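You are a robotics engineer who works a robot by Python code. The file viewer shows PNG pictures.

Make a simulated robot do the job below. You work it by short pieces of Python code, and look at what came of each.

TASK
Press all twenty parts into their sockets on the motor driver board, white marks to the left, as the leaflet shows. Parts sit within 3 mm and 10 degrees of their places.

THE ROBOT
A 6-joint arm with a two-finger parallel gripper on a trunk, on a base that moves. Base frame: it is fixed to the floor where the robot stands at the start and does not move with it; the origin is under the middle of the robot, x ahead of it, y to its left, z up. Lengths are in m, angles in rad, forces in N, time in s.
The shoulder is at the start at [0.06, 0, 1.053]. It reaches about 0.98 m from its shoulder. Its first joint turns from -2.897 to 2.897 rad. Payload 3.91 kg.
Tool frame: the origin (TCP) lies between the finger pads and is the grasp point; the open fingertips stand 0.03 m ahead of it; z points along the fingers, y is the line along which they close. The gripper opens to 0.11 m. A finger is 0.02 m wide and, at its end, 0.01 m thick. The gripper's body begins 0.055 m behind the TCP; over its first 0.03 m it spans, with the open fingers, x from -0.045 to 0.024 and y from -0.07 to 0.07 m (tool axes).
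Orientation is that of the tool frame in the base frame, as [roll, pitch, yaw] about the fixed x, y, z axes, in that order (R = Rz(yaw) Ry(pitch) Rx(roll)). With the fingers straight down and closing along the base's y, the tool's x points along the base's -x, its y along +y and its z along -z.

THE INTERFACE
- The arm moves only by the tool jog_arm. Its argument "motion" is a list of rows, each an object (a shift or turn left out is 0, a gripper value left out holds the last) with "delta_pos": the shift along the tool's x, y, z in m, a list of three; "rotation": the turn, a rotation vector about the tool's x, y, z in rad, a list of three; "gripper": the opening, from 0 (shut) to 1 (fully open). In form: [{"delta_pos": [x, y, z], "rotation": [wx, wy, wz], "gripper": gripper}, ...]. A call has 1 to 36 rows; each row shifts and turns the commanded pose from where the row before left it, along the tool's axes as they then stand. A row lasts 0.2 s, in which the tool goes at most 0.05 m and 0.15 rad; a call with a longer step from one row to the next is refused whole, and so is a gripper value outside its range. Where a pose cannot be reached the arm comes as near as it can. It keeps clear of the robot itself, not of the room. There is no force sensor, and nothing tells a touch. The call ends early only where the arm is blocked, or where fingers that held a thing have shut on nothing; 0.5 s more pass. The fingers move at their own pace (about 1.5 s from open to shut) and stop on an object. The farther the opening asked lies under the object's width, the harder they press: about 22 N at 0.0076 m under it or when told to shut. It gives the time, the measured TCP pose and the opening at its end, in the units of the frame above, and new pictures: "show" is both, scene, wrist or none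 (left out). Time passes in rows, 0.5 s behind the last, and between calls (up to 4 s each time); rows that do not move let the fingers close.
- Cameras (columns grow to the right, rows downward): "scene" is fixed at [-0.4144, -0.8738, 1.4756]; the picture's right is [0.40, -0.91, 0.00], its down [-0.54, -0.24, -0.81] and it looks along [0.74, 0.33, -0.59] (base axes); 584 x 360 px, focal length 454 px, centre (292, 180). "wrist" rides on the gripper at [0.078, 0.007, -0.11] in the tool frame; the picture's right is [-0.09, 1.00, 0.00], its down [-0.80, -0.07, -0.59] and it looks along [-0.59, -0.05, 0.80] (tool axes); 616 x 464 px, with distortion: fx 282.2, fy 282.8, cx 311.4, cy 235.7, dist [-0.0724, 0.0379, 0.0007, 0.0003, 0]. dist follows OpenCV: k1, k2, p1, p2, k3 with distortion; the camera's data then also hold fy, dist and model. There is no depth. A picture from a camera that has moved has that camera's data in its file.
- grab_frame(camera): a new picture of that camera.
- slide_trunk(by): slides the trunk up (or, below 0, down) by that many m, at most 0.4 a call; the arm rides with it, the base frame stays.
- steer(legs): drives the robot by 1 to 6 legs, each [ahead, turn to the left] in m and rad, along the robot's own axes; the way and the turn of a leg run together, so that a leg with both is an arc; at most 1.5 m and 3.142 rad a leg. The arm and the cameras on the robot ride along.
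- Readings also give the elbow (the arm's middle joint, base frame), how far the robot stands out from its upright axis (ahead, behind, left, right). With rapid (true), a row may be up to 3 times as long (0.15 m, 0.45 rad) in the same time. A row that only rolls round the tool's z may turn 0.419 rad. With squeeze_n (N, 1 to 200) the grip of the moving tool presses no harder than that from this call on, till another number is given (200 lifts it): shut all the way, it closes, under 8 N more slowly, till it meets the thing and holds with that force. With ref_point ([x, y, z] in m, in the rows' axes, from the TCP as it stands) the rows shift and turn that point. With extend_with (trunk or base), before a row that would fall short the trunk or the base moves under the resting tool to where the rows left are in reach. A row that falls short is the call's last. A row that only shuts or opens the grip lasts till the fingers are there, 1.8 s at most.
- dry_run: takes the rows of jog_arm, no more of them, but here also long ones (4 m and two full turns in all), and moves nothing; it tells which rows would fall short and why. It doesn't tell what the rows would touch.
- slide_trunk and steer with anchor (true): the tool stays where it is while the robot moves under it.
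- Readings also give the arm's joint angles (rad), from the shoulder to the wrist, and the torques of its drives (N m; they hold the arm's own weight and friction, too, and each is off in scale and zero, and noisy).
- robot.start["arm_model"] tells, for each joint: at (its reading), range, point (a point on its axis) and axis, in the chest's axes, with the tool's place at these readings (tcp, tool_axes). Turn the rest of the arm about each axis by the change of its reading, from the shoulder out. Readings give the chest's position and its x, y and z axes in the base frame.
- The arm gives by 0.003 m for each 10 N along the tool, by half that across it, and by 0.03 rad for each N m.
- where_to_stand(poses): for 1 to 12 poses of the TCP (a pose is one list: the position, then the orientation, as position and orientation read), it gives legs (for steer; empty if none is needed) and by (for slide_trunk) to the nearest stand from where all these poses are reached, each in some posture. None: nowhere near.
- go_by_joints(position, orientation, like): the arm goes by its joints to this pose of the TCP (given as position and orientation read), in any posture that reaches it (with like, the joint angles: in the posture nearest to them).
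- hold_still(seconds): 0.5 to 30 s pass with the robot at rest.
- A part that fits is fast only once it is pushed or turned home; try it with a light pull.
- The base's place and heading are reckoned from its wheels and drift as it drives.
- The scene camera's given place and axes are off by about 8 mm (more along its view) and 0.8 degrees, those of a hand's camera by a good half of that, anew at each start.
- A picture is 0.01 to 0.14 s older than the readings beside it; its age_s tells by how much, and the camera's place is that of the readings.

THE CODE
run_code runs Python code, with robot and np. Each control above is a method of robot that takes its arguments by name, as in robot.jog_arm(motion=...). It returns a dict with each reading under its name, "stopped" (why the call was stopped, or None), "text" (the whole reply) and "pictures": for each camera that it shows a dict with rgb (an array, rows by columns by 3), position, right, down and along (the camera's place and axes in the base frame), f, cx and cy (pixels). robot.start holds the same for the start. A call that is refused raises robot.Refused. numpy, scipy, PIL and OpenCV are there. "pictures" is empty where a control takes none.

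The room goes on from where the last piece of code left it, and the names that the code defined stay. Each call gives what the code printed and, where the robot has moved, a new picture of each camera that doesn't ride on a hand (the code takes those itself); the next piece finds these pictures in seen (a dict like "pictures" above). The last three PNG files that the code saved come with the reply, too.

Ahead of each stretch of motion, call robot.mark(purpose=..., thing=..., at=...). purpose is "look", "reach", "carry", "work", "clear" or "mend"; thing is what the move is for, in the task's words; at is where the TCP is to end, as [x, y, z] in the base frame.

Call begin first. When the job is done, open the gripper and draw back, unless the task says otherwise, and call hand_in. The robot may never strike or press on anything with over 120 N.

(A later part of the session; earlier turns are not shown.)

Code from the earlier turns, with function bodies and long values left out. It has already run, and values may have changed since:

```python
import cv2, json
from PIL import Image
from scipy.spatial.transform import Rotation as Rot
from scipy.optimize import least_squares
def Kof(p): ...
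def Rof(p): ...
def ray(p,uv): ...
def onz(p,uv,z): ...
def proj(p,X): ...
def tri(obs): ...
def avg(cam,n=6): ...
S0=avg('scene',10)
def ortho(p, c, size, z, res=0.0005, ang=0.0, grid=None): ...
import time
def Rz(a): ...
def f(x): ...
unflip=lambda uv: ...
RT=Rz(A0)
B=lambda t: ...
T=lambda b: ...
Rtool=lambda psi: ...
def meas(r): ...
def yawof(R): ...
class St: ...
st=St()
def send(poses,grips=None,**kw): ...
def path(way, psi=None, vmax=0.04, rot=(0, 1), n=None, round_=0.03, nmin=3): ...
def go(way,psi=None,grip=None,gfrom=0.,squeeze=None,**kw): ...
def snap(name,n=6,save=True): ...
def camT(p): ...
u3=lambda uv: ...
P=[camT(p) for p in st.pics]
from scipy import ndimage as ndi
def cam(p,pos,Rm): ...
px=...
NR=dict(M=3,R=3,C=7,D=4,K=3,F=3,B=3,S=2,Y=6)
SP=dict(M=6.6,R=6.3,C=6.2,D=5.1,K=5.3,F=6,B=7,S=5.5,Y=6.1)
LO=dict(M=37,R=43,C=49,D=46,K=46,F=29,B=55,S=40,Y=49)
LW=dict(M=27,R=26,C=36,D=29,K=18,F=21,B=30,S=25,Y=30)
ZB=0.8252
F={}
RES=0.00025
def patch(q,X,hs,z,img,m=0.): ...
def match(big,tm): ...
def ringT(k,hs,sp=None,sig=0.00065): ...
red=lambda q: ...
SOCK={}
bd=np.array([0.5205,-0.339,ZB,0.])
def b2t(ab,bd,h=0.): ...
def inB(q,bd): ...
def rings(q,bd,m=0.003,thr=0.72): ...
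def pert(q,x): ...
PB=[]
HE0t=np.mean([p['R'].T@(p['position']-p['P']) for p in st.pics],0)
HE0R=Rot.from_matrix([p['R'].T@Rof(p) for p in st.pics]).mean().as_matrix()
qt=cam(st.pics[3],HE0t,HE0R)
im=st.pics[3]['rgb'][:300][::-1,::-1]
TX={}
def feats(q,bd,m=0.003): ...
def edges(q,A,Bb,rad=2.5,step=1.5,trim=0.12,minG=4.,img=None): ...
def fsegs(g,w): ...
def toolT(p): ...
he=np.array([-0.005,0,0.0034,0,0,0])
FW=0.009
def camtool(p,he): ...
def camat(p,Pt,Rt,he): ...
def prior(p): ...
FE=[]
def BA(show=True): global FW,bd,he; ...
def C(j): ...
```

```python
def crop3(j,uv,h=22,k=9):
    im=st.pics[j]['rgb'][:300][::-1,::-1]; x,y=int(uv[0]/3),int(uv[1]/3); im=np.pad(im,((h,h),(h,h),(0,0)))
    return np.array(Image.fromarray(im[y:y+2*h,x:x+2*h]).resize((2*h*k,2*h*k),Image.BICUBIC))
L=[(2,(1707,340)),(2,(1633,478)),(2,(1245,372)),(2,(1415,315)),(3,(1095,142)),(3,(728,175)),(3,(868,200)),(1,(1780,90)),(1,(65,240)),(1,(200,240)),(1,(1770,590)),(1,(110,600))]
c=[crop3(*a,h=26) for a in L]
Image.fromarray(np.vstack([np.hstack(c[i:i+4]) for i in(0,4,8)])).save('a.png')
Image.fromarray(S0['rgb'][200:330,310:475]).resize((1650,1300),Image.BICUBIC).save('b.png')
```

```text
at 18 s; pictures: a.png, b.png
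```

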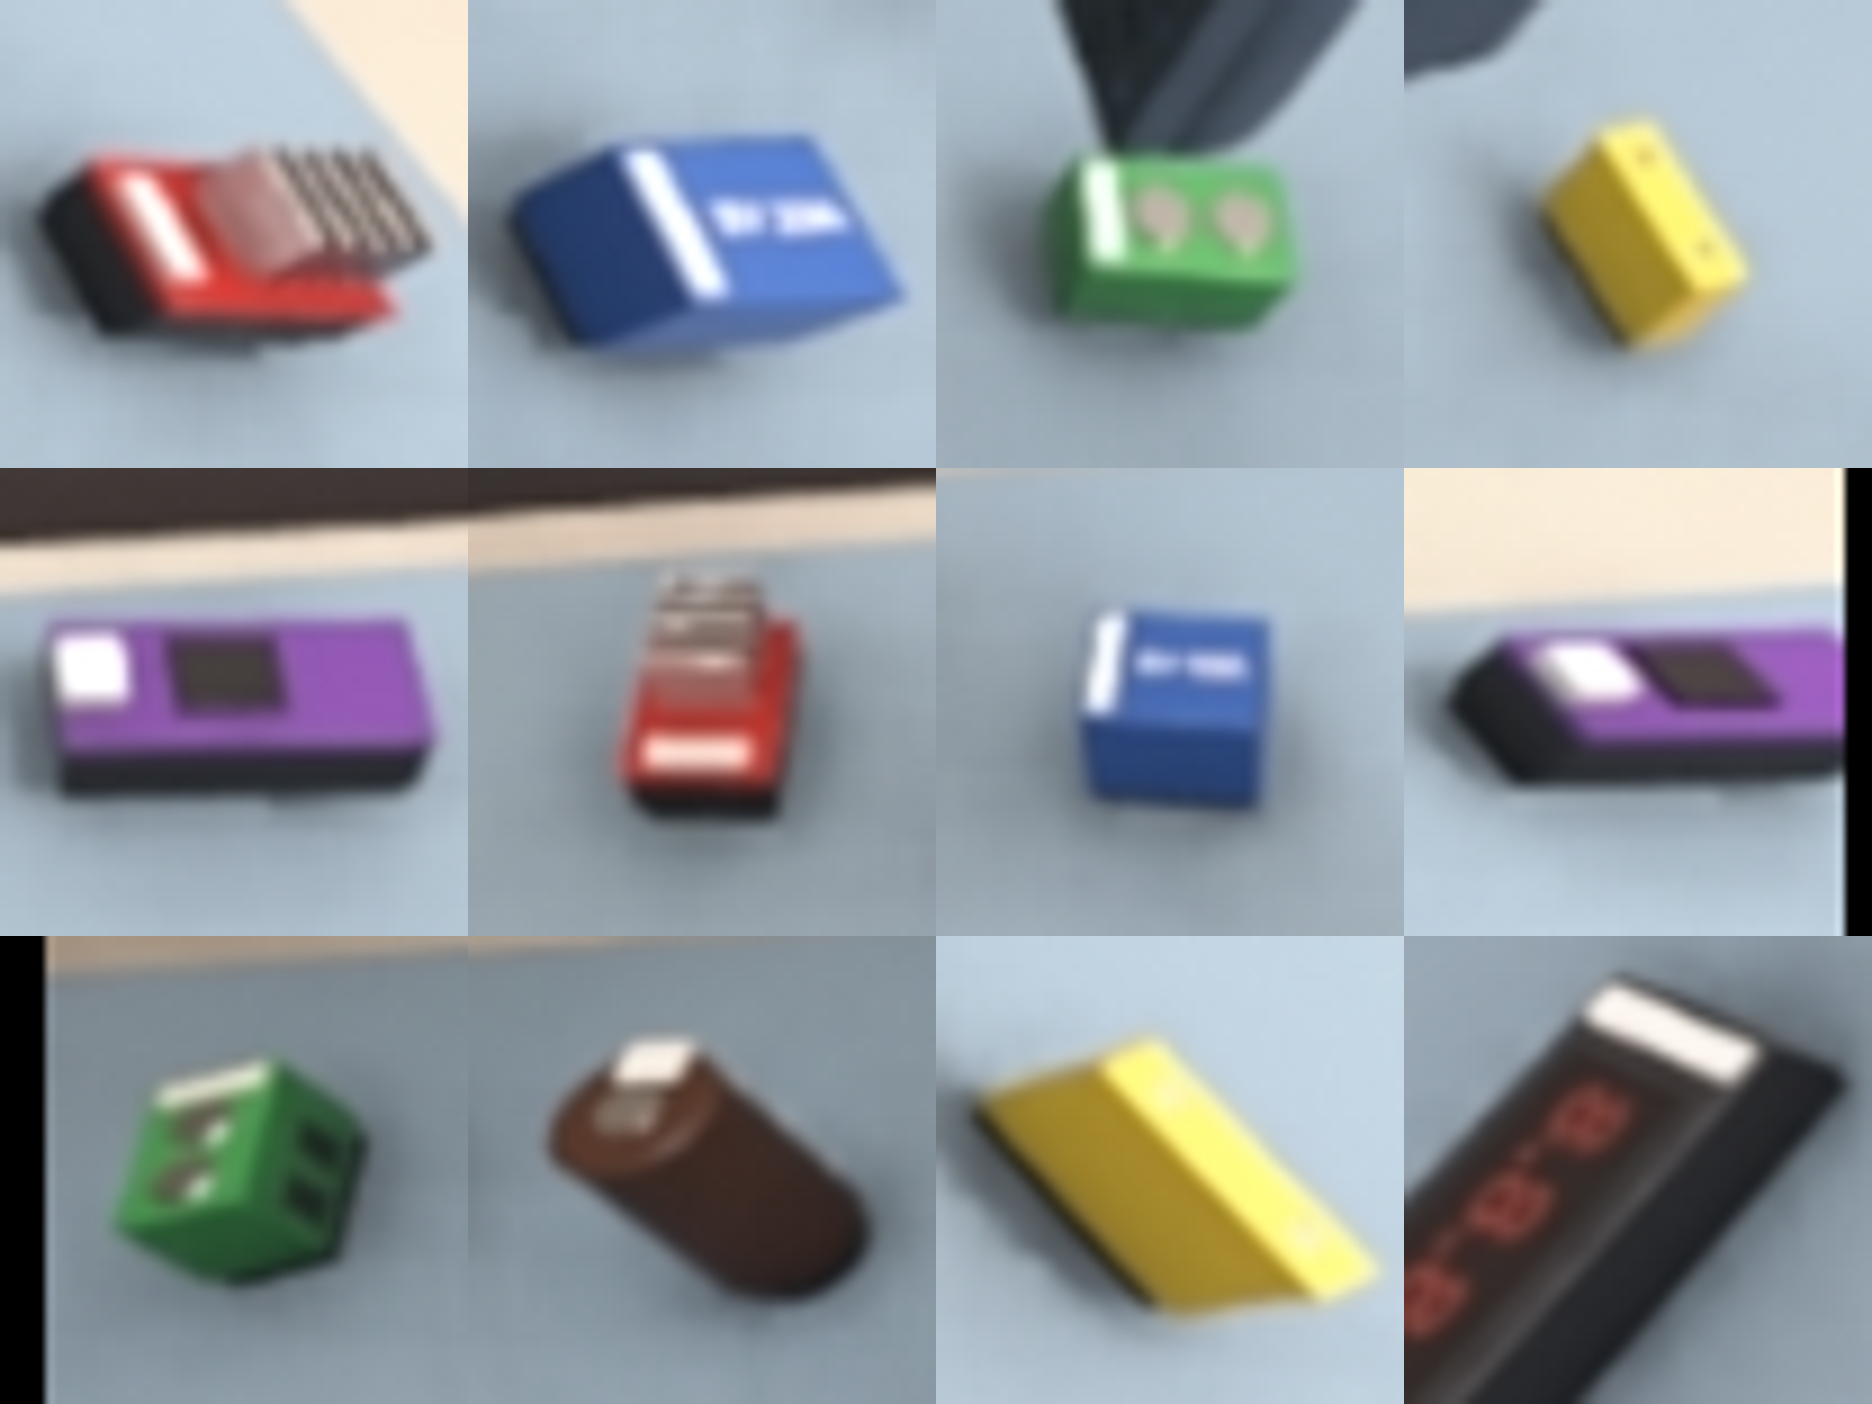

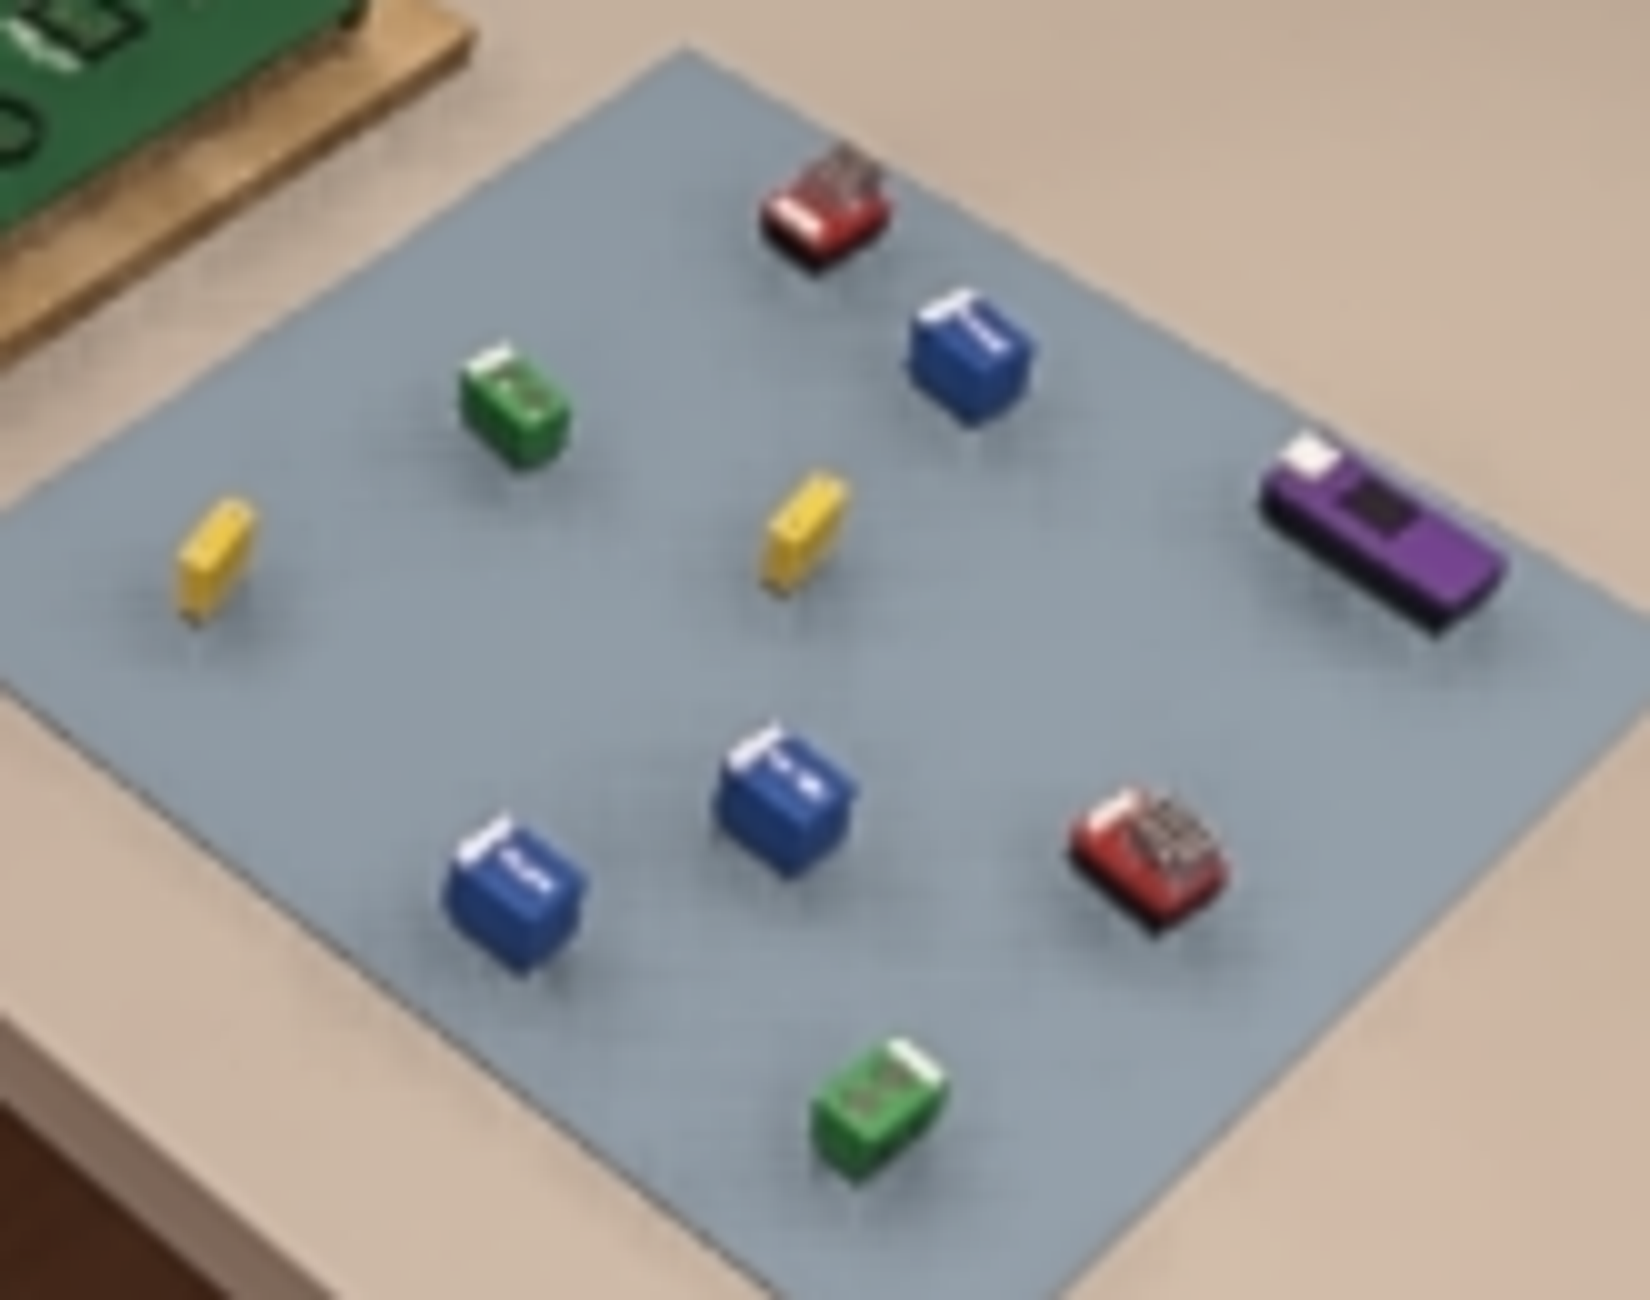

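```python
from scipy.special import ndtr
from scipy.spatial import ConvexHull
def rect(cx,cy,w,l): return np.array([[cx-w/2,cy-l/2],[cx+w/2,cy-l/2],[cx+w/2,cy+l/2],[cx-w/2,cy+l/2]])
def circ(cx,cy,d,n=24): a=np.arange(n)*2*np.pi/n; return np.c_[cx+d/2*np.cos(a),cy+d/2*np.sin(a)]
# sizes in mm; part frame: origin at the body's bottom centre, +y to the white mark
DIM=dict(R=dict(W=15,L=19,H=15,my=7.5,ml=3,mw=13.5,ty=-2,tl=11,tw=3),
 M=dict(W=12,L=20,H=12,my=8,ml=3,mw=10,s1=2.5,s2=-4.5,sd=5.5),
 F=dict(W=6,L=18,H=14),
 C=dict(W=18,L=44,H=9,t=1.6,my=17,ml=8,mw=8,mh=3,cy=2,cl=12,cw=12),
 Y=dict(W=17,L=38,H=10,my=16.5,ml=3.5,mw=14),
 D=dict(W=16,L=21,H=8,t=1.6,my=7.5,ml=3,mw=12,hy=-3,hl=11,hw=10,hh=7),
 K=dict(W=14,H=27,my=5,ml=4,mw=5),B=dict(W=22,H=10),S=dict(W=12,H=16))
def model(k,d):
    H=d['H']
    if k in'KBS':
        m=[(circ(0,0,d['W']),0,H)]
        if k=='K': m+=[(circ(0,0,6),H,H),(rect(0,d['my'],d['mw'],d['ml']),H+.3,H+.3)]
        return m
    b=rect(0,0,d['W'],d['L']); m=[(b,0,H)]
    if k in'CD': m+=[(b,H-d['t'],H)]
    if k=='C': m+=[(rect(0,d['cy'],d['cw'],d['cl']),H+.5,H+.5),(rect(0,d['my'],d['mw'],d['ml']),H,H+d['mh'])]
    elif k!='F': m+=[(rect(0,d['my'],d['mw'],d['ml']),H+.2,H+.2)]
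    if k=='R': m+=[(rect(0,d['ty'],d['tw'],d['tl']),H,H)]
    if k=='M': m+=[(circ(0,d['s1'],d['sd'],12),H+.3,H+.3),(circ(0,d['s2'],d['sd'],12),H+.3,H+.3)]
    if k=='D': m+=[(rect(0,d['hy'],d['hw'],d['hl']),H,H+d['hh'])]
    return m
SIG=0.95
def cover(poly,G,sig,smooth=False):
    e=np.roll(poly,-1,0)-poly; ar=np.sum(poly[:,0]*np.roll(poly[:,1],-1)-poly[:,1]*np.roll(poly[:,0],-1))
    n=np.c_[-e[:,1],e[:,0]]*np.sign(ar); n/=np.linalg.norm(n,axis=1)[:,None]+1e-12
    dd=G@n.T-(poly*n).sum(1)
    if smooth: return ndtr(dd.min(1)/sig)
    c=ndtr(dd/sig)
    if len(poly)==4: return np.clip(c[:,0]+c[:,2]-1,0,1)*np.clip(c[:,1]+c[:,3]-1,0,1)
    return c.prod(1)
def layers(q,m,X,Rm,G,sig):
    Ls=[];tot=np.zeros(len(G))
    for poly,z0,z1 in m:
        n=len(poly);sm=n>4
        t3=np.c_[poly,np.full(n,z1)]/1000@Rm.T+X;t=proj(q,t3)
        if z0==z1: al=cover(t,G,sig,sm);new=[al]
        else:
            b3=np.c_[poly,np.full(n,z0)]/1000@Rm.T+X;b=proj(q,b3)
            top=cover(t,G,sig,sm)
            if sm:
                a=np.r_[t,b];al=cover(a[ConvexHull(a).vertices],G,sig,True);sd=np.clip(al-top,0,1)
                ax=t.mean(0)-b.mean(0);ax/=np.linalg.norm(ax);s=(G-t.mean(0))@[-ax[1],ax[0]]/10
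                new=[top,sd,sd*s,sd*s*s]
            else:
                new=[top]
                for i in range(4):
                    j=(i+1)%4;nr=np.cross(b3[j]-b3[i],t3[i]-b3[i])
                    if nr@(q['position']-b3[i])>0: new.append(cover(np.array([b[i],b[j],t[j],t[i]]),G,sig))
                al=sum(new);f=1/np.maximum(al,1);new=[x*f for x in new];al=al*f
        Ls=[l*(1-al) for l in Ls]+new;tot=tot*(1-al)+al
    return Ls,tot
def verts(m,X,Rm): return np.vstack([np.c_[p_,np.full(len(p_),z)] for p_,a,b in m for z in(a,b)])/1000@Rm.T+X
def handmask(p,pad=1):
    q=camtool(p,he);M=np.zeros(p['rgb'].shape[:2],np.uint8);g=p['open']/2
    for s in(1,-1):
        for(z0,z1,w,t)in[(-0.03,0.03,0.009,0.010),(-0.03,0.008,0.011,0.017)]:
            v=proj(q,[[x,s*y,z] for x in(-w,w) for y in(g+(0 if z1>.02 else .002),g+t) for z in(z0,z1)])
            cv2.fillConvexPoly(M,np.round(v[ConvexHull(v).vertices]).astype(np.int32),1)
    cv2.fillConvexPoly(M,np.array([[90,277],[530,252],[616,330],[616,464],[0,464],[0,380]],np.int32),1)
    return cv2.dilate(M,np.ones((2*pad+1,2*pad+1),np.uint8))>0
def roi(q,m,X,Rm,mar=4):
    v=proj(q,verts(m,X,Rm));M=np.zeros(q['rgb'].shape[:2],np.uint8)
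    if v[:,0].max()<0 or v[:,0].min()>616 or v[:,1].max()<0 or v[:,1].min()>330 or (X-q['position'])@q['along']<0.03 or np.abs(v).max()>2000: return None
    cv2.fillConvexPoly(M,np.round(v[ConvexHull(v).vertices]).astype(np.int32),1)
    hm=handmask(q,2) if 'open' in q else np.zeros_like(M,bool)
    if ((M>0)&~hm).sum()<0.55*ConvexHull(v).volume: return None
    M=(cv2.dilate(M,cv2.getStructuringElement(cv2.MORPH_ELLIPSE,(2*mar+1,2*mar+1)))>0)&~hm
    y,x=np.nonzero(M);return np.c_[x,y].astype(float),q['rgb'][y,x].astype(float)
def synth(q,m,X,Rm,G,I,sig):
    Ls,tot=layers(q,m,X,Rm,G,sig);g=(G-G.mean(0))/20;bg=1-tot
    A=np.array(Ls+[bg,bg*g[:,0],bg*g[:,1],bg*g[:,0]*g[:,1],bg*(g[:,0]**2-g[:,1]**2)]).T
    c=np.linalg.solve(A.T@A+0.02*np.eye(A.shape[1]),A.T@(I-110));return A@c+110
def Rpart(x): return Rz(x[3])@(Rot.from_rotvec([x[4],x[5],0]).as_matrix() if len(x)>4 else np.eye(3))
def blurred(q,s):
    if s==0: return q
    q=dict(q);q['rgb']=cv2.GaussianBlur(q['rgb'].astype(np.float32),(0,0),s);return q
def fit(k,items,free=(),zs=None,stages=(1.5,0)):
    # items: list of (pose[u,v,z,yaw], cams); zs: (z, sigma) prior
    d=dict(DIM[k]);x=np.r_[np.concatenate([np.array(i[0])*[1000,1000,1000,20] for i in items]),[d[f] for f in free]];n=len(items);x0=x.copy()
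    un=lambda x,i:x[4*i:4*i+4]/[1000,1000,1000,20]
    for bl in stages:
        dd=dict(d,**dict(zip(free,x[4*n:])));m=model(k,dd);V_=[]
        for i,(_,cs) in enumerate(items):
            for q in cs:
                q=blurred(q,bl);r_=roi(q,m,un(x,i)[:3],Rpart(un(x,i)),4+int(2*bl))
                if r_ is not None: V_.append((i,q,*r_))
        def res(x):
            m=model(k,dict(d,**dict(zip(free,x[4*n:]))))
            o=[(synth(q,m,un(x,i)[:3],Rpart(un(x,i)),G,I,np.hypot(SIG,bl))-I).ravel()/10 for i,q,G,I in V_]
            o=np.concatenate(o);o=np.sign(o)*np.sqrt(2*(np.sqrt(1+o*o)-1))
            return np.r_[o,(x[4*n:]-x0[4*n:])*1.,[] if zs is None else (x[2:4*n:4]/1000-zs[0])/zs[1]*5]
        s=least_squares(res,x,diff_step=None,max_nfev=25,xtol=1e-6,ftol=1e-4);x=s.x
    return [un(x,i) for i in range(n)],{f:round(float(v),2) for f,v in zip(free,x[4*n:])},float(np.sqrt(np.mean(s.fun**2))*10),len(V_)
def overlay(q,k,x,h=30,z=6,Rm=None):
    m=model(k,DIM[k]);Rm=Rpart(x) if Rm is None else Rm;c=np.round(proj(q,verts(m[:1],x[:3],Rm)).mean(0)).astype(int)
    im=cv2.getRectSubPix(q['rgb'],(2*h+1,2*h+1),(float(c[0]),float(c[1])));im=cv2.resize(im,None,fx=z,fy=z,interpolation=cv2.INTER_CUBIC)
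    f=lambda P_,zz:np.round(((proj(q,np.c_[P_,np.full(len(P_),zz)]/1000@Rm.T+x[:3])-c+h+.5)*z-.5)*16).astype(np.int32)
    for P_,a,b in m:
        cv2.polylines(im,[f(P_,b)],True,(255,0,255),1,cv2.LINE_AA,4)
        if a!=b: cv2.polylines(im,[f(P_,a)],True,(0,255,255),1,cv2.LINE_AA,4)
    return im[::-1,::-1]
def sheet(ims,n=5,name='a.png'):
    ims=list(ims)+[np.zeros_like(ims[0])]*(-len(ims)%n)
    Image.fromarray(np.vstack([np.hstack(ims[i:i+n]) for i in range(0,len(ims),n)])).save(name)
ZP=0.808
PART={}
for nm,j,uv,a in [('Ca',3,(1096,137),-2),('Da',3,(730,175),88),('Db',3,(1228,405),-4),('Ra',3,(870,187),-8),('Rb',3,(1085,560),-2),('Rc',3,(1049,826),0),('Ma',3,(696,433),-12),('Mb',3,(1343,728),-90),('Fa',3,(910,366),95),('Fb',3,(625,760),100),
   ('Mc',0,(220,558),-90),('Md',0,(310,568),-80),('Me',0,(254,863),85),('Rd',0,(427,648),88),('Re',0,(270,697),160),('Ya',0,(382,768),-118),('Ba',0,(222,632),0),('Sa',0,(472,578),0),('Ka',0,(130,724),0)]:
    X=onz(C(j),u3(uv) if j else unflip(uv),ZP+DIM[nm[0]]['H']/1000)[0];PART[nm]=np.array([X[0],X[1],ZP,np.deg2rad(a)])
X=onz(C(1),u3((178,218)),ZP+.027)[0];PART['Kb']=np.array([X[0],X[1],ZP,-1.5])
t0=time.time()
for k,names,free in [('R',['Ra','Rb','Rc'],'W L H my ml mw ty tl tw'),('C',['Ca'],'W L H my ml mw mh cy cl cw')]:
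    xs,dd,rms,nv=fit(k,[(PART[n],[C(j) for j in range(4)]) for n in names],free.split());DIM[k].update(dd);PART.update(zip(names,xs));print(k,xs,dd,rms,nv,time.time()-t0)
sheet([overlay(C(j),n[0],PART[n]) for n,j in [('Ra',1),('Ra',3),('Rb',2),('Rb',3),('Rc',2),('Rc',3),('Ca',0),('Ca',1),('Ca',2),('Ca',3)]])
```

```text
R [array([ 0.6179, -0.6243,  0.7995, -0.1523]), array([ 0.4896, -0.673 ,  0.7996, -0.0615]), array([ 0.434 , -0.6529,  0.7995, -0.0186])] {'W': 15.59, 'L': 20.54, 'H': 19.68, 'my': 8.06, 'ml': 3.16, 'mw': 13.91, 'ty': -2.14, 'tl': 12.61, 'tw': 2.59} 8.83538992760906 7 3.179943561553955
C [array([ 0.639 , -0.7101,  0.8005, -0.0737])] {'W': 17.99, 'L': 46.21, 'H': 12.7, 'my': 18.32, 'ml': 9.07, 'mw': 10.89, 'mh': 2.52, 'cy': 1.18, 'cl': 14.96, 'cw': 12.97} 8.25145004158712 3 6.198763847351074
at 18 s; pictures: a.png
```

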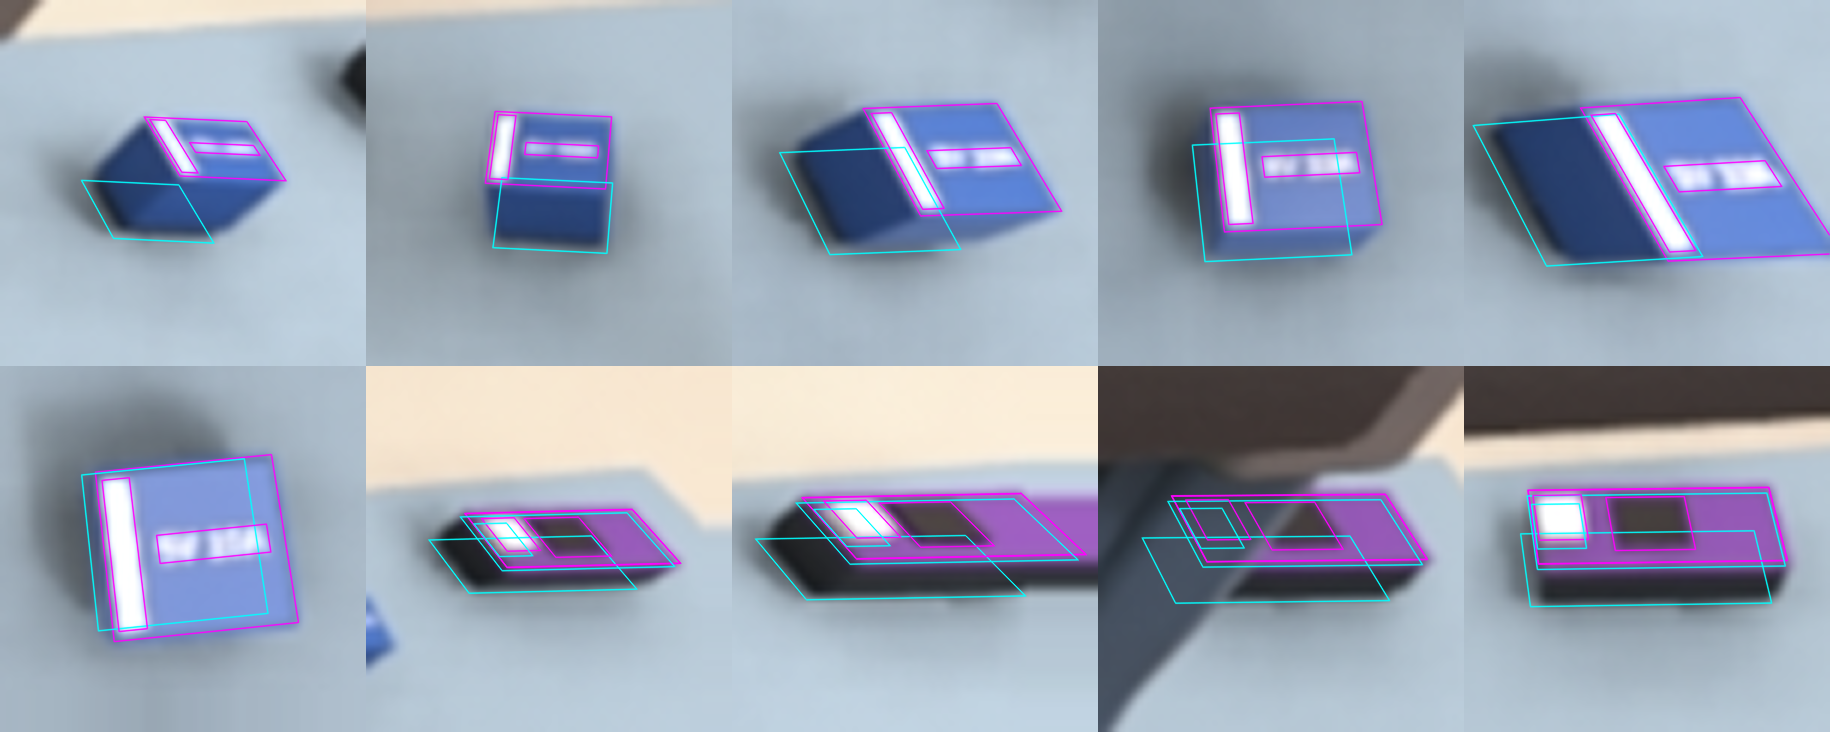

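```python
_model=model
def model(k,d):
    m=_model(k,d);fi,fh=d['fi'],d['fh']
    foot=circ(0,0,d['W']-2*fi) if k in'KBS' else rect(0,0,d['W']-2*fi,d['L']-2*fi)
    if k in'CD': return [(foot,0,d['H']-d['t'])]+m[1:]
    return [(foot,0,fh),(m[0][0],fh,d['H'])]+m[1:]
def synth(q,m,X,Rm,G,I,sig):
    Ls,tot=layers(q,m,X,Rm,G,sig);g=(G-G.mean(0))/20;bg=1-tot
    v=proj(q,verts(m[:1],X,Rm));sh=cover(v[ConvexHull(v).vertices],G,5.,True)*bg
    A=np.array(Ls+[bg,bg*g[:,0],bg*g[:,1],bg*g[:,0]*g[:,1],bg*(g[:,0]**2-g[:,1]**2),sh,sh*g[:,0],sh*g[:,1]]).T
    c=np.linalg.solve(A.T@A+0.05*np.eye(A.shape[1]),A.T@(I-110));return A@c+110
for k,H in dict(M=16,F=18,Y=13,D=11,K=31,B=13,S=19).items(): DIM[k]['H']=H
for k in DIM: DIM[k].update(fi=0.8,fh=3.5)
ZM=0.7995
for n in PART:
    if n[0] not in'RC':
        j=3 if PART[n][1]<-.4 else (1 if n=='Kb' else 0);H0=dict(M=12,F=14,Y=10,D=8,K=27,B=10,S=16)[n[0]]
        X=onz(C(j),proj(C(j),PART[n][:3]+[0,0,H0/1000]),ZM+DIM[n[0]]['H']/1000)[0];PART[n][:3]=[X[0],X[1],ZM]
FREE=dict(R='W L H my ml mw ty tl tw fi fh',C='W L H my ml mw mh cy cl cw fi',M='W L H my ml mw s1 s2 sd fi fh',F='W L H fi fh',D='W L H my ml mw hy hl hw hh fi',Y='W L H my ml mw fi fh',K='W H my ml mw fi fh',B='W H',S='W H')
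t0=time.time()
for k in 'RCMFDYKBS':
    names=[n for n in PART if n[0]==k]
    xs,dd,rms,nv=fit(k,[(PART[n],[C(j) for j in range(4)]) for n in names],FREE[k].split(),zs=(ZM,0.0005));DIM[k].update(dd);PART.update(zip(names,xs));print(k,dd,round(rms,1),nv,round(time.time()-t0))
    for n in names: print('  ',n,PART[n][:3],np.rad2deg(PART[n][3]).round(1))
sheet([overlay(C(3 if x[1]<-.4 else(1 if n in('Kb','Rd','Md') else 0)),n[0],x) for n,x in PART.items()])
```

```text
R {'W': 15.46, 'L': 20.26, 'H': 19.83, 'my': 8.15, 'ml': 3.21, 'mw': 14.05, 'ty': -2.07, 'tl': 12.67, 'tw': 2.53, 'fi': 1.67, 'fh': 4.09} 7.0 10 11
   Ra [ 0.6177 -0.6244  0.7994] -9.4
   Rb [ 0.4896 -0.6731  0.7994] -3.5
   Rc [ 0.434  -0.6529  0.7993] -1.1
   Rd [ 0.56   -0.1066  0.8   ] 92.0
   Re [ 0.5366 -0.0131  0.7995] 164.9
C {'W': 18.25, 'L': 46.18, 'H': 12.78, 'my': 18.5, 'ml': 8.71, 'mw': 10.84, 'mh': 2.39, 'cy': 1.62, 'cl': 14.96, 'cw': 12.92, 'fi': 0.27} 7.7 3 13
   Ca [ 0.6391 -0.7106  0.8004] -4.4
M {'W': 12.75, 'L': 21.06, 'H': 16.87, 'my': 8.61, 'ml': 3.14, 'mw': 11.15, 's1': 2.63, 's2': -5.88, 'sd': 6.53, 'fi': 2.08, 'fh': 4.45} 6.5 9 25
   Ma [ 0.5355 -0.5676  0.7993] -10.4
   Mb [ 0.4454 -0.7279  0.7996] -94.3
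   Mc [0.6369 0.0492 0.7995] -89.0
   Md [ 0.6252 -0.0175  0.7996] -74.6
   Me [ 0.4517 -0.023   0.7995] 81.2
F {'W': 6.97, 'L': 19.37, 'H': 18.99, 'fi': 1.73, 'fh': 5.06} 7.2 8 28
   Fa [ 0.5497 -0.6323  0.7988] 97.5
   Fb [ 0.4565 -0.556   0.799 ] 103.7
D {'W': 15.02, 'L': 20.78, 'H': 11.82, 'my': 9.18, 'ml': 3.81, 'mw': 12.78, 'hy': -4.91, 'hl': 10.48, 'hw': 11.51, 'hh': 8.2, 'fi': -1.02} 10.4 6 38
   Da [ 0.6346 -0.5744  0.8008] 84.1
   Db [ 0.5309 -0.7273  0.8009] -7.9
Y {'W': 17.63, 'L': 39.85, 'H': 13.28, 'my': 17.58, 'ml': 3.33, 'mw': 18.53, 'fi': 0.06, 'fh': 10.36} 7.1 2 40
   Ya [ 0.4933 -0.0841  0.7997] -115.0
K {'W': 17.59, 'H': 30.68, 'my': 6.78, 'ml': 5.7, 'mw': 7.56, 'fi': 1.42, 'fh': 3.94} 5.2 2 41
   Ka [0.5264 0.0597 0.7995] 7.6
   Kb [ 0.6151 -0.0737  0.7994] -88.5
B {'W': 22.23, 'H': 10.78} 6.4 1 41
   Ba [0.585  0.0361 0.7995] 3.5
S {'W': 13.1, 'H': 16.13} 3.4 1 41
   Sa [ 0.606  -0.1345  0.7995] 5.1
at 18 s; pictures: a.png
```

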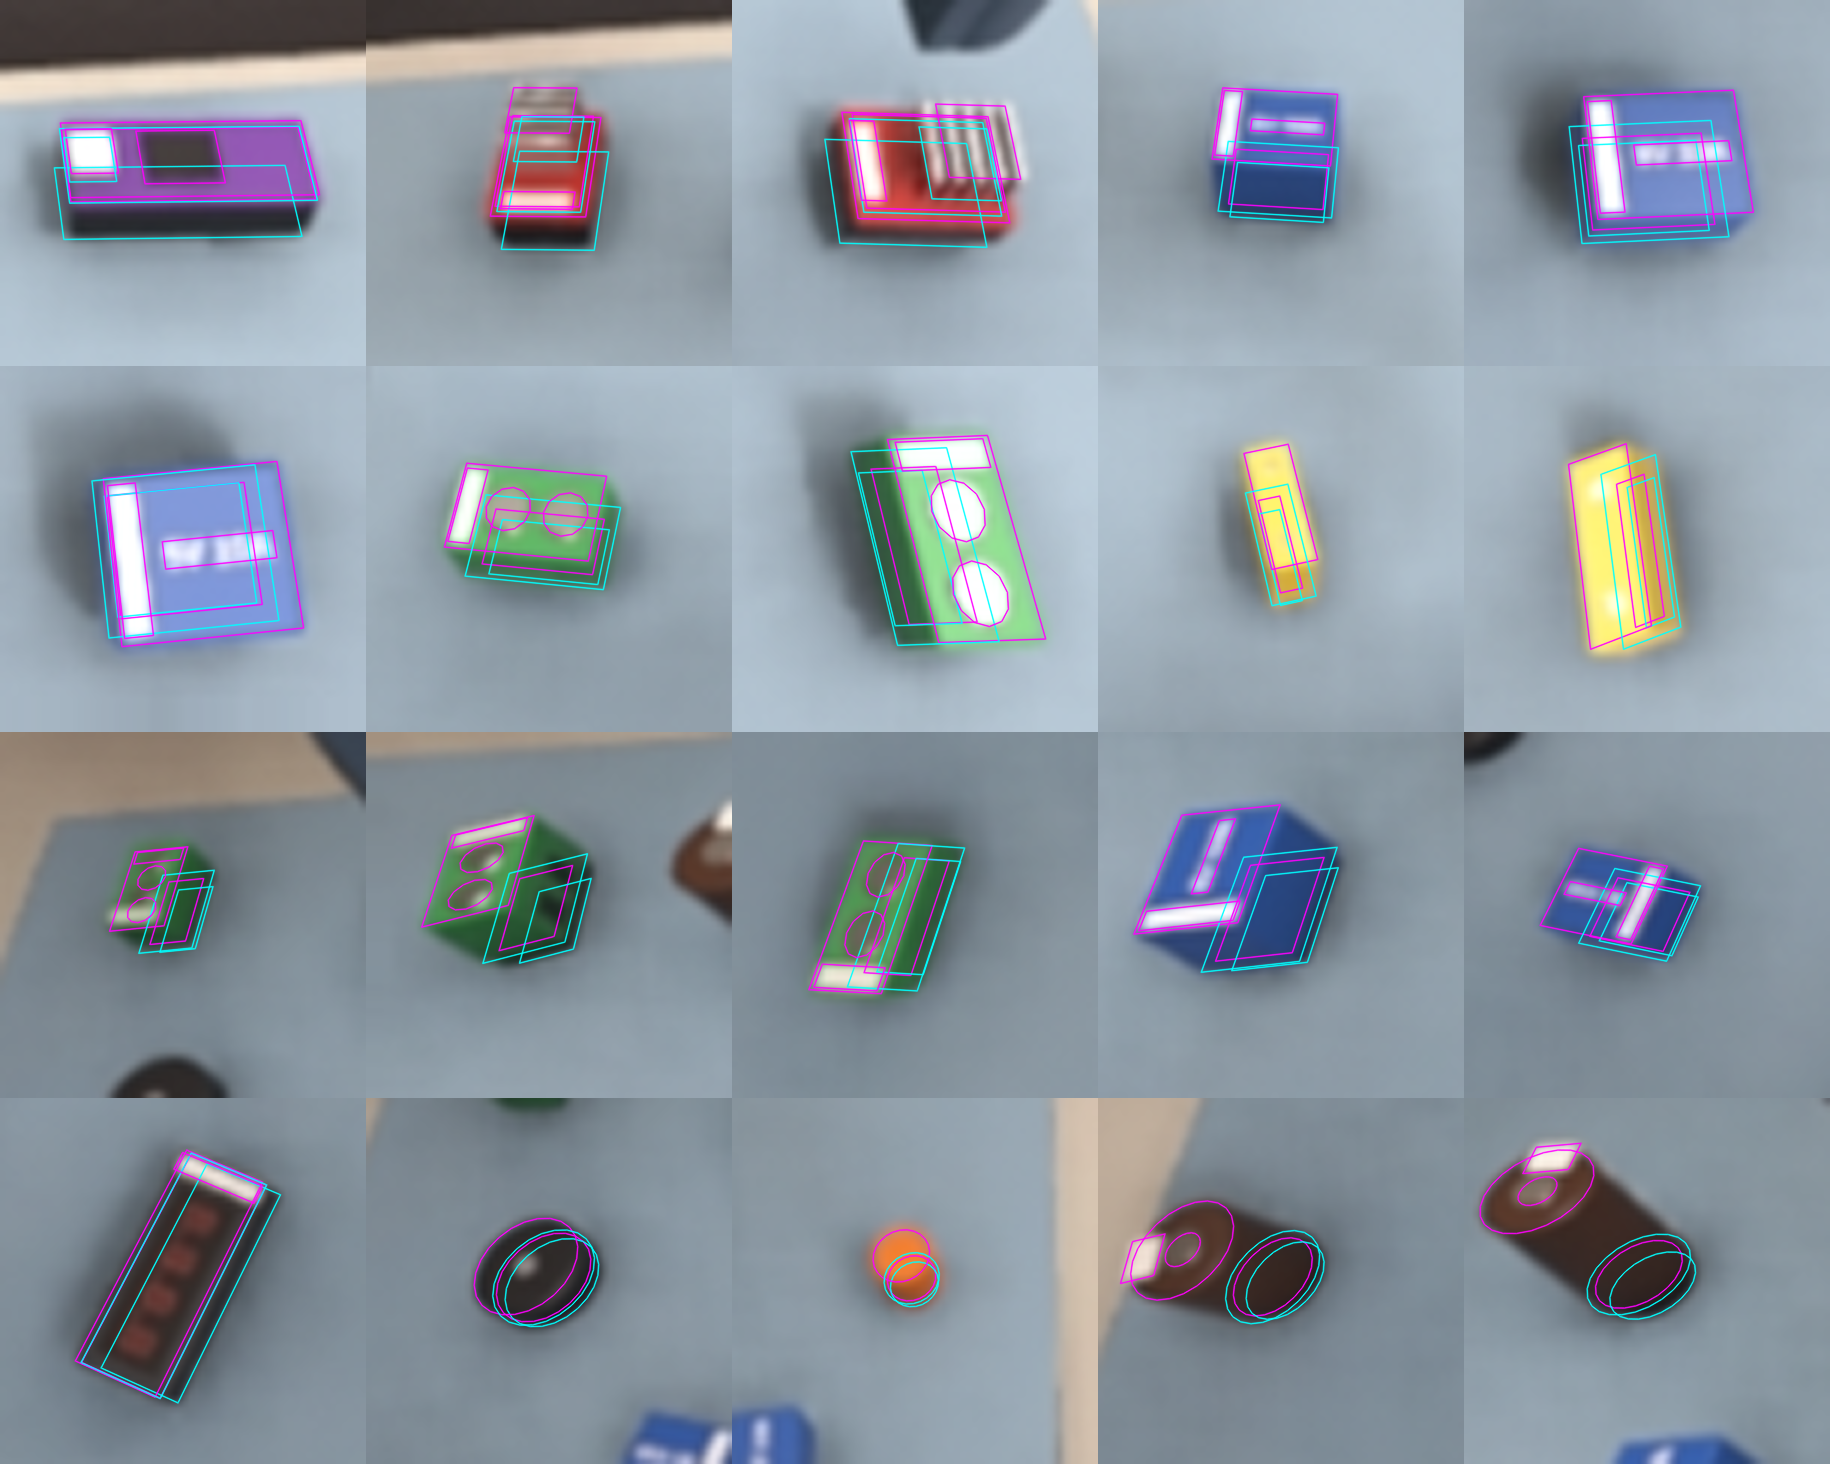

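```python
PART['Mc'][3]=np.pi/2
def fitsock(nm,js,W,L):
    k=nm[0];rd=k in'KBS';sh=lambda w,l:circ(0,0,w) if rd else rect(0,0,w,l)
    X0=np.r_[SOCK[nm],0];V_=[]
    for j in js:
        q=inB(C(j),bd);r_=roi(q,[(sh(W+5,L+5),0,4)],X0,np.eye(3),1)
        if r_ is not None: V_.append((q,r_[0],r_[1][:,1:2]-.5*(r_[1][:,0:1]+r_[1][:,2:3])))
    def res(x):
        X=X0+[x[0]/1000,x[1]/1000,0];W,L,t,h=x[2:];o=[]
        for q,G,I in V_:
            Ls,tot=layers(q,[(sh(W+2*t,L+2*t),0,h)],X,np.eye(3),G,SIG);pp=sh(W,L)
            a=[cover(proj(q,np.c_[pp,np.full(len(pp),z)]/1000+X),G,SIG,rd) for z in(0,h)];fl=np.minimum(*a)
            A=np.c_[tot-fl,1-tot,fl];o.append((A@np.linalg.lstsq(A,I,rcond=None)[0]-I).ravel())
        return np.concatenate(o)
    s=least_squares(res,[0.01,0.01,W,L,2.5,4],loss='soft_l1',f_scale=3);return s.x.round(2)
for nm,W,L in [('C0',17,44),('D0',14,20),('D1',14,20),('R1',13,18),('R4',13,18),('M4',11,19),('M1',11,19),('F1',5,17),('K0',15,15),('K1',15,15),('B0',21,21),('S0',11,11),('Y0',16,38)]: print(nm,fitsock(nm,[1,2,3],W,L))
```

```text
C0 [ 0.22  0.4  18.09 43.83  2.5   3.07]
D0 [ 0.15  0.26 16.27 22.31  2.27  3.23]
D1 [ 0.07  0.24 16.13 22.24  2.43  3.5 ]
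R1 [ 0.45  0.67 13.8  18.6   2.71  2.21]
R4 [ 0.24  0.52 14.15 18.97  2.44  2.66]
M4 [ 0.49  0.66 11.11 19.68  2.54  2.52]
M1 [ 1.01  0.82 10.05 18.41  3.82  0.79]
F1 [ 0.13  0.37  5.92 18.28  1.92  3.12]
K0 [  0.13   0.32  16.16 645.25   2.38   3.49]
K1 [  0.08   0.28  16.22 188.79   2.42   3.65]
B0 [    0.19     0.41    20.52 -2354.57     2.93     2.9 ]
S0 [   0.12    0.25   11.96 2026.66    2.62    3.31]
Y0 [ 0.71  0.53 16.88 36.37  4.4   2.97]
at 18 s; pictures: none, as the robot has not moved
```

```python
GH=dict(C=6,Y=6,D=6,R=8,M=7,F=8,K=12,B=6,S=6.5)
def gz(k): return ZM+0.03+GH[k]/1000
def refit(n,js,free='',zs=0.0006,show=True,stages=(1.5,0)):
    k=n[0];xs,dd,rms,nv=fit(k,[(PART[n],[C(j) for j in js])],free.split(),zs=(ZM,zs),stages=stages);DIM[k].update(dd)
    print(n,xs[0][:3],np.rad2deg(xs[0][3]).round(1),'moved',((xs[0]-PART[n])[:3]*1000).round(1),dd,round(rms,1),nv);PART[n]=xs[0]
def zoom(p,k=None,x=None,q=None,name='w.png',Rm=None,ret=False):
    z=5;im=cv2.resize(p['rgb'],None,fx=z,fy=z,interpolation=cv2.INTER_CUBIC)
    if k is not None:
        q=C(p) if q is None else q;Rm=Rpart(x) if Rm is None else Rm
        f=lambda P_,zz:np.round(((proj(q,np.c_[P_,np.full(len(P_),zz)]/1000@Rm.T+x[:3])+.5)*z-.5)*16).astype(np.int32)
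        m=model(k,DIM[k])
        for P_,a,b in m[1:]: cv2.polylines(im,[f(P_,b)],True,(255,0,255),1,cv2.LINE_AA,4)
        cv2.polylines(im,[f(m[0][0],0)],True,(0,255,255),1,cv2.LINE_AA,4)
    im=im[110*z:270*z,190*z:420*z][::-1,::-1]
    if ret: return im
    Image.fromarray(im).save(name)
x=PART['Ca']
robot.mark(purpose='reach',thing='controller',at=list(B([x[0],x[1],gz('C')])))
go([[x[0],x[1],gz('C')+0.03]],x[3]+0.004,grip=0.06)
p=snap('over Ca',save=False); refit('Ca',[-1],zs=0.0001); zoom(p,'C',PART['Ca'])
```

```text
t19.2 at [ 0.6364 -0.7088  0.8657] yaw -4.1 err mm [-2.7  1.8  0.2] mrad [-4.4  3.3  1.2] open 0.0597 chest z 1.0541 
pic 4 over Ca
Ca [ 0.6401 -0.6981  0.7995] 1.2 moved [ 1.  12.5 -0.9] {} 2.2 1
at 19 s; pictures: scene, w.png
```

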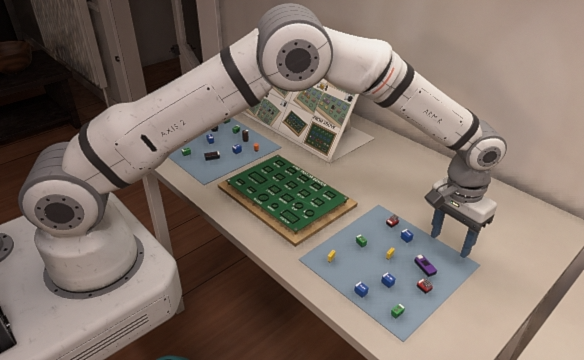

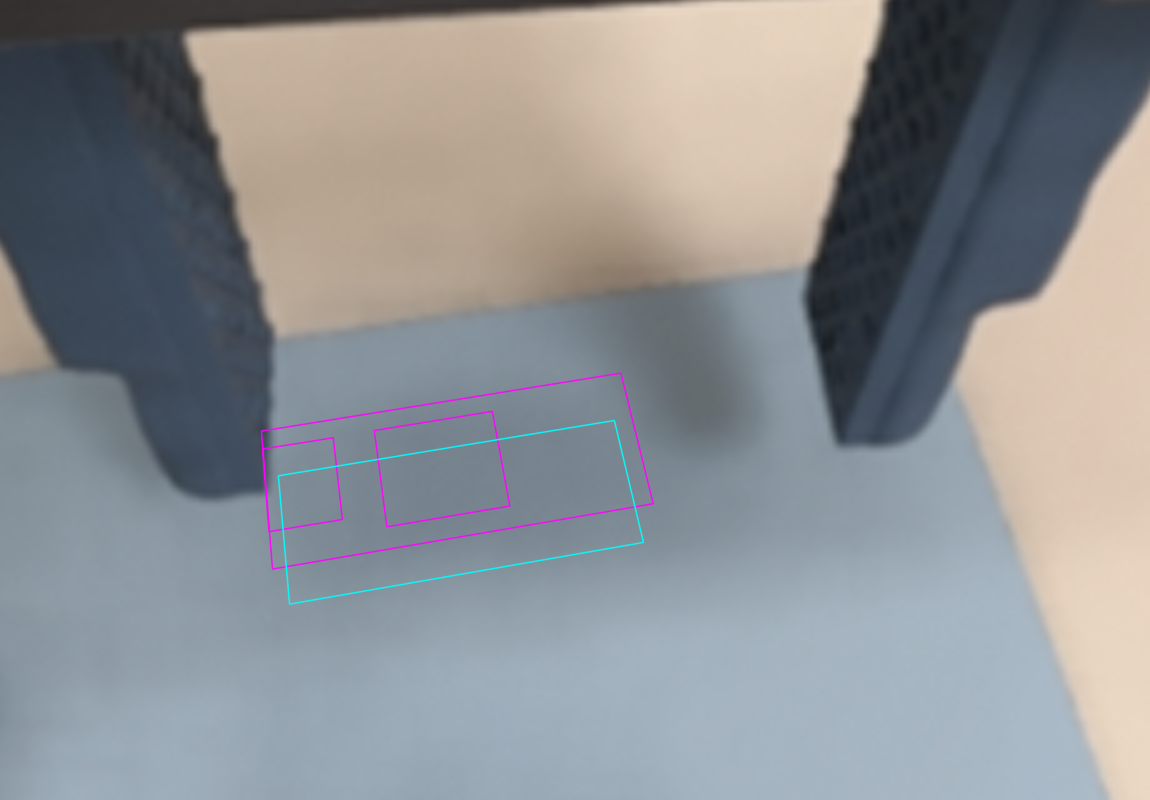

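```python
p=snap('over Ca again')
S2=avg('scene',8)
Image.fromarray(np.hstack([S0['rgb'][190:340,295:485],S2['rgb'][190:340,295:485]])).resize((380*5,150*5),Image.BICUBIC).save('b.png')
print(st.last['text'])
```

```text
pic 5 over Ca again
time: 19.2
position: [0.2994, -0.9043, 0.8657]
orientation: [-3.137, -0.003, 2.658]
opening: 0.0597
joint angles: [0.576, 0.942, 0.0, 1.251, -0.007, 0.948, -0.513]
joint torques: [0.07, -26.46, 0.76, -8.7, 0.0, 0.06, 0.02]
elbow: [0.1236, -0.6325, 1.2574]
joints allow a turn about the tool's z of: [3.491, -2.443]
trunk travel left (down, up): [-0.478, 0.132]
robot x, y, heading: [-0.1155, -0.3166, -0.424]
stands out: [0.679, 0.26, 0.263, 0.421]
chest position: [-0.1139, -0.3169, 1.0541]
chest axes: [[0.9107, -0.4131, -0.0001], [0.4131, 0.9107, 0.0], [0.0001, 0.0, 1.0]]
at 19 s; pictures: w.png, b.png
```

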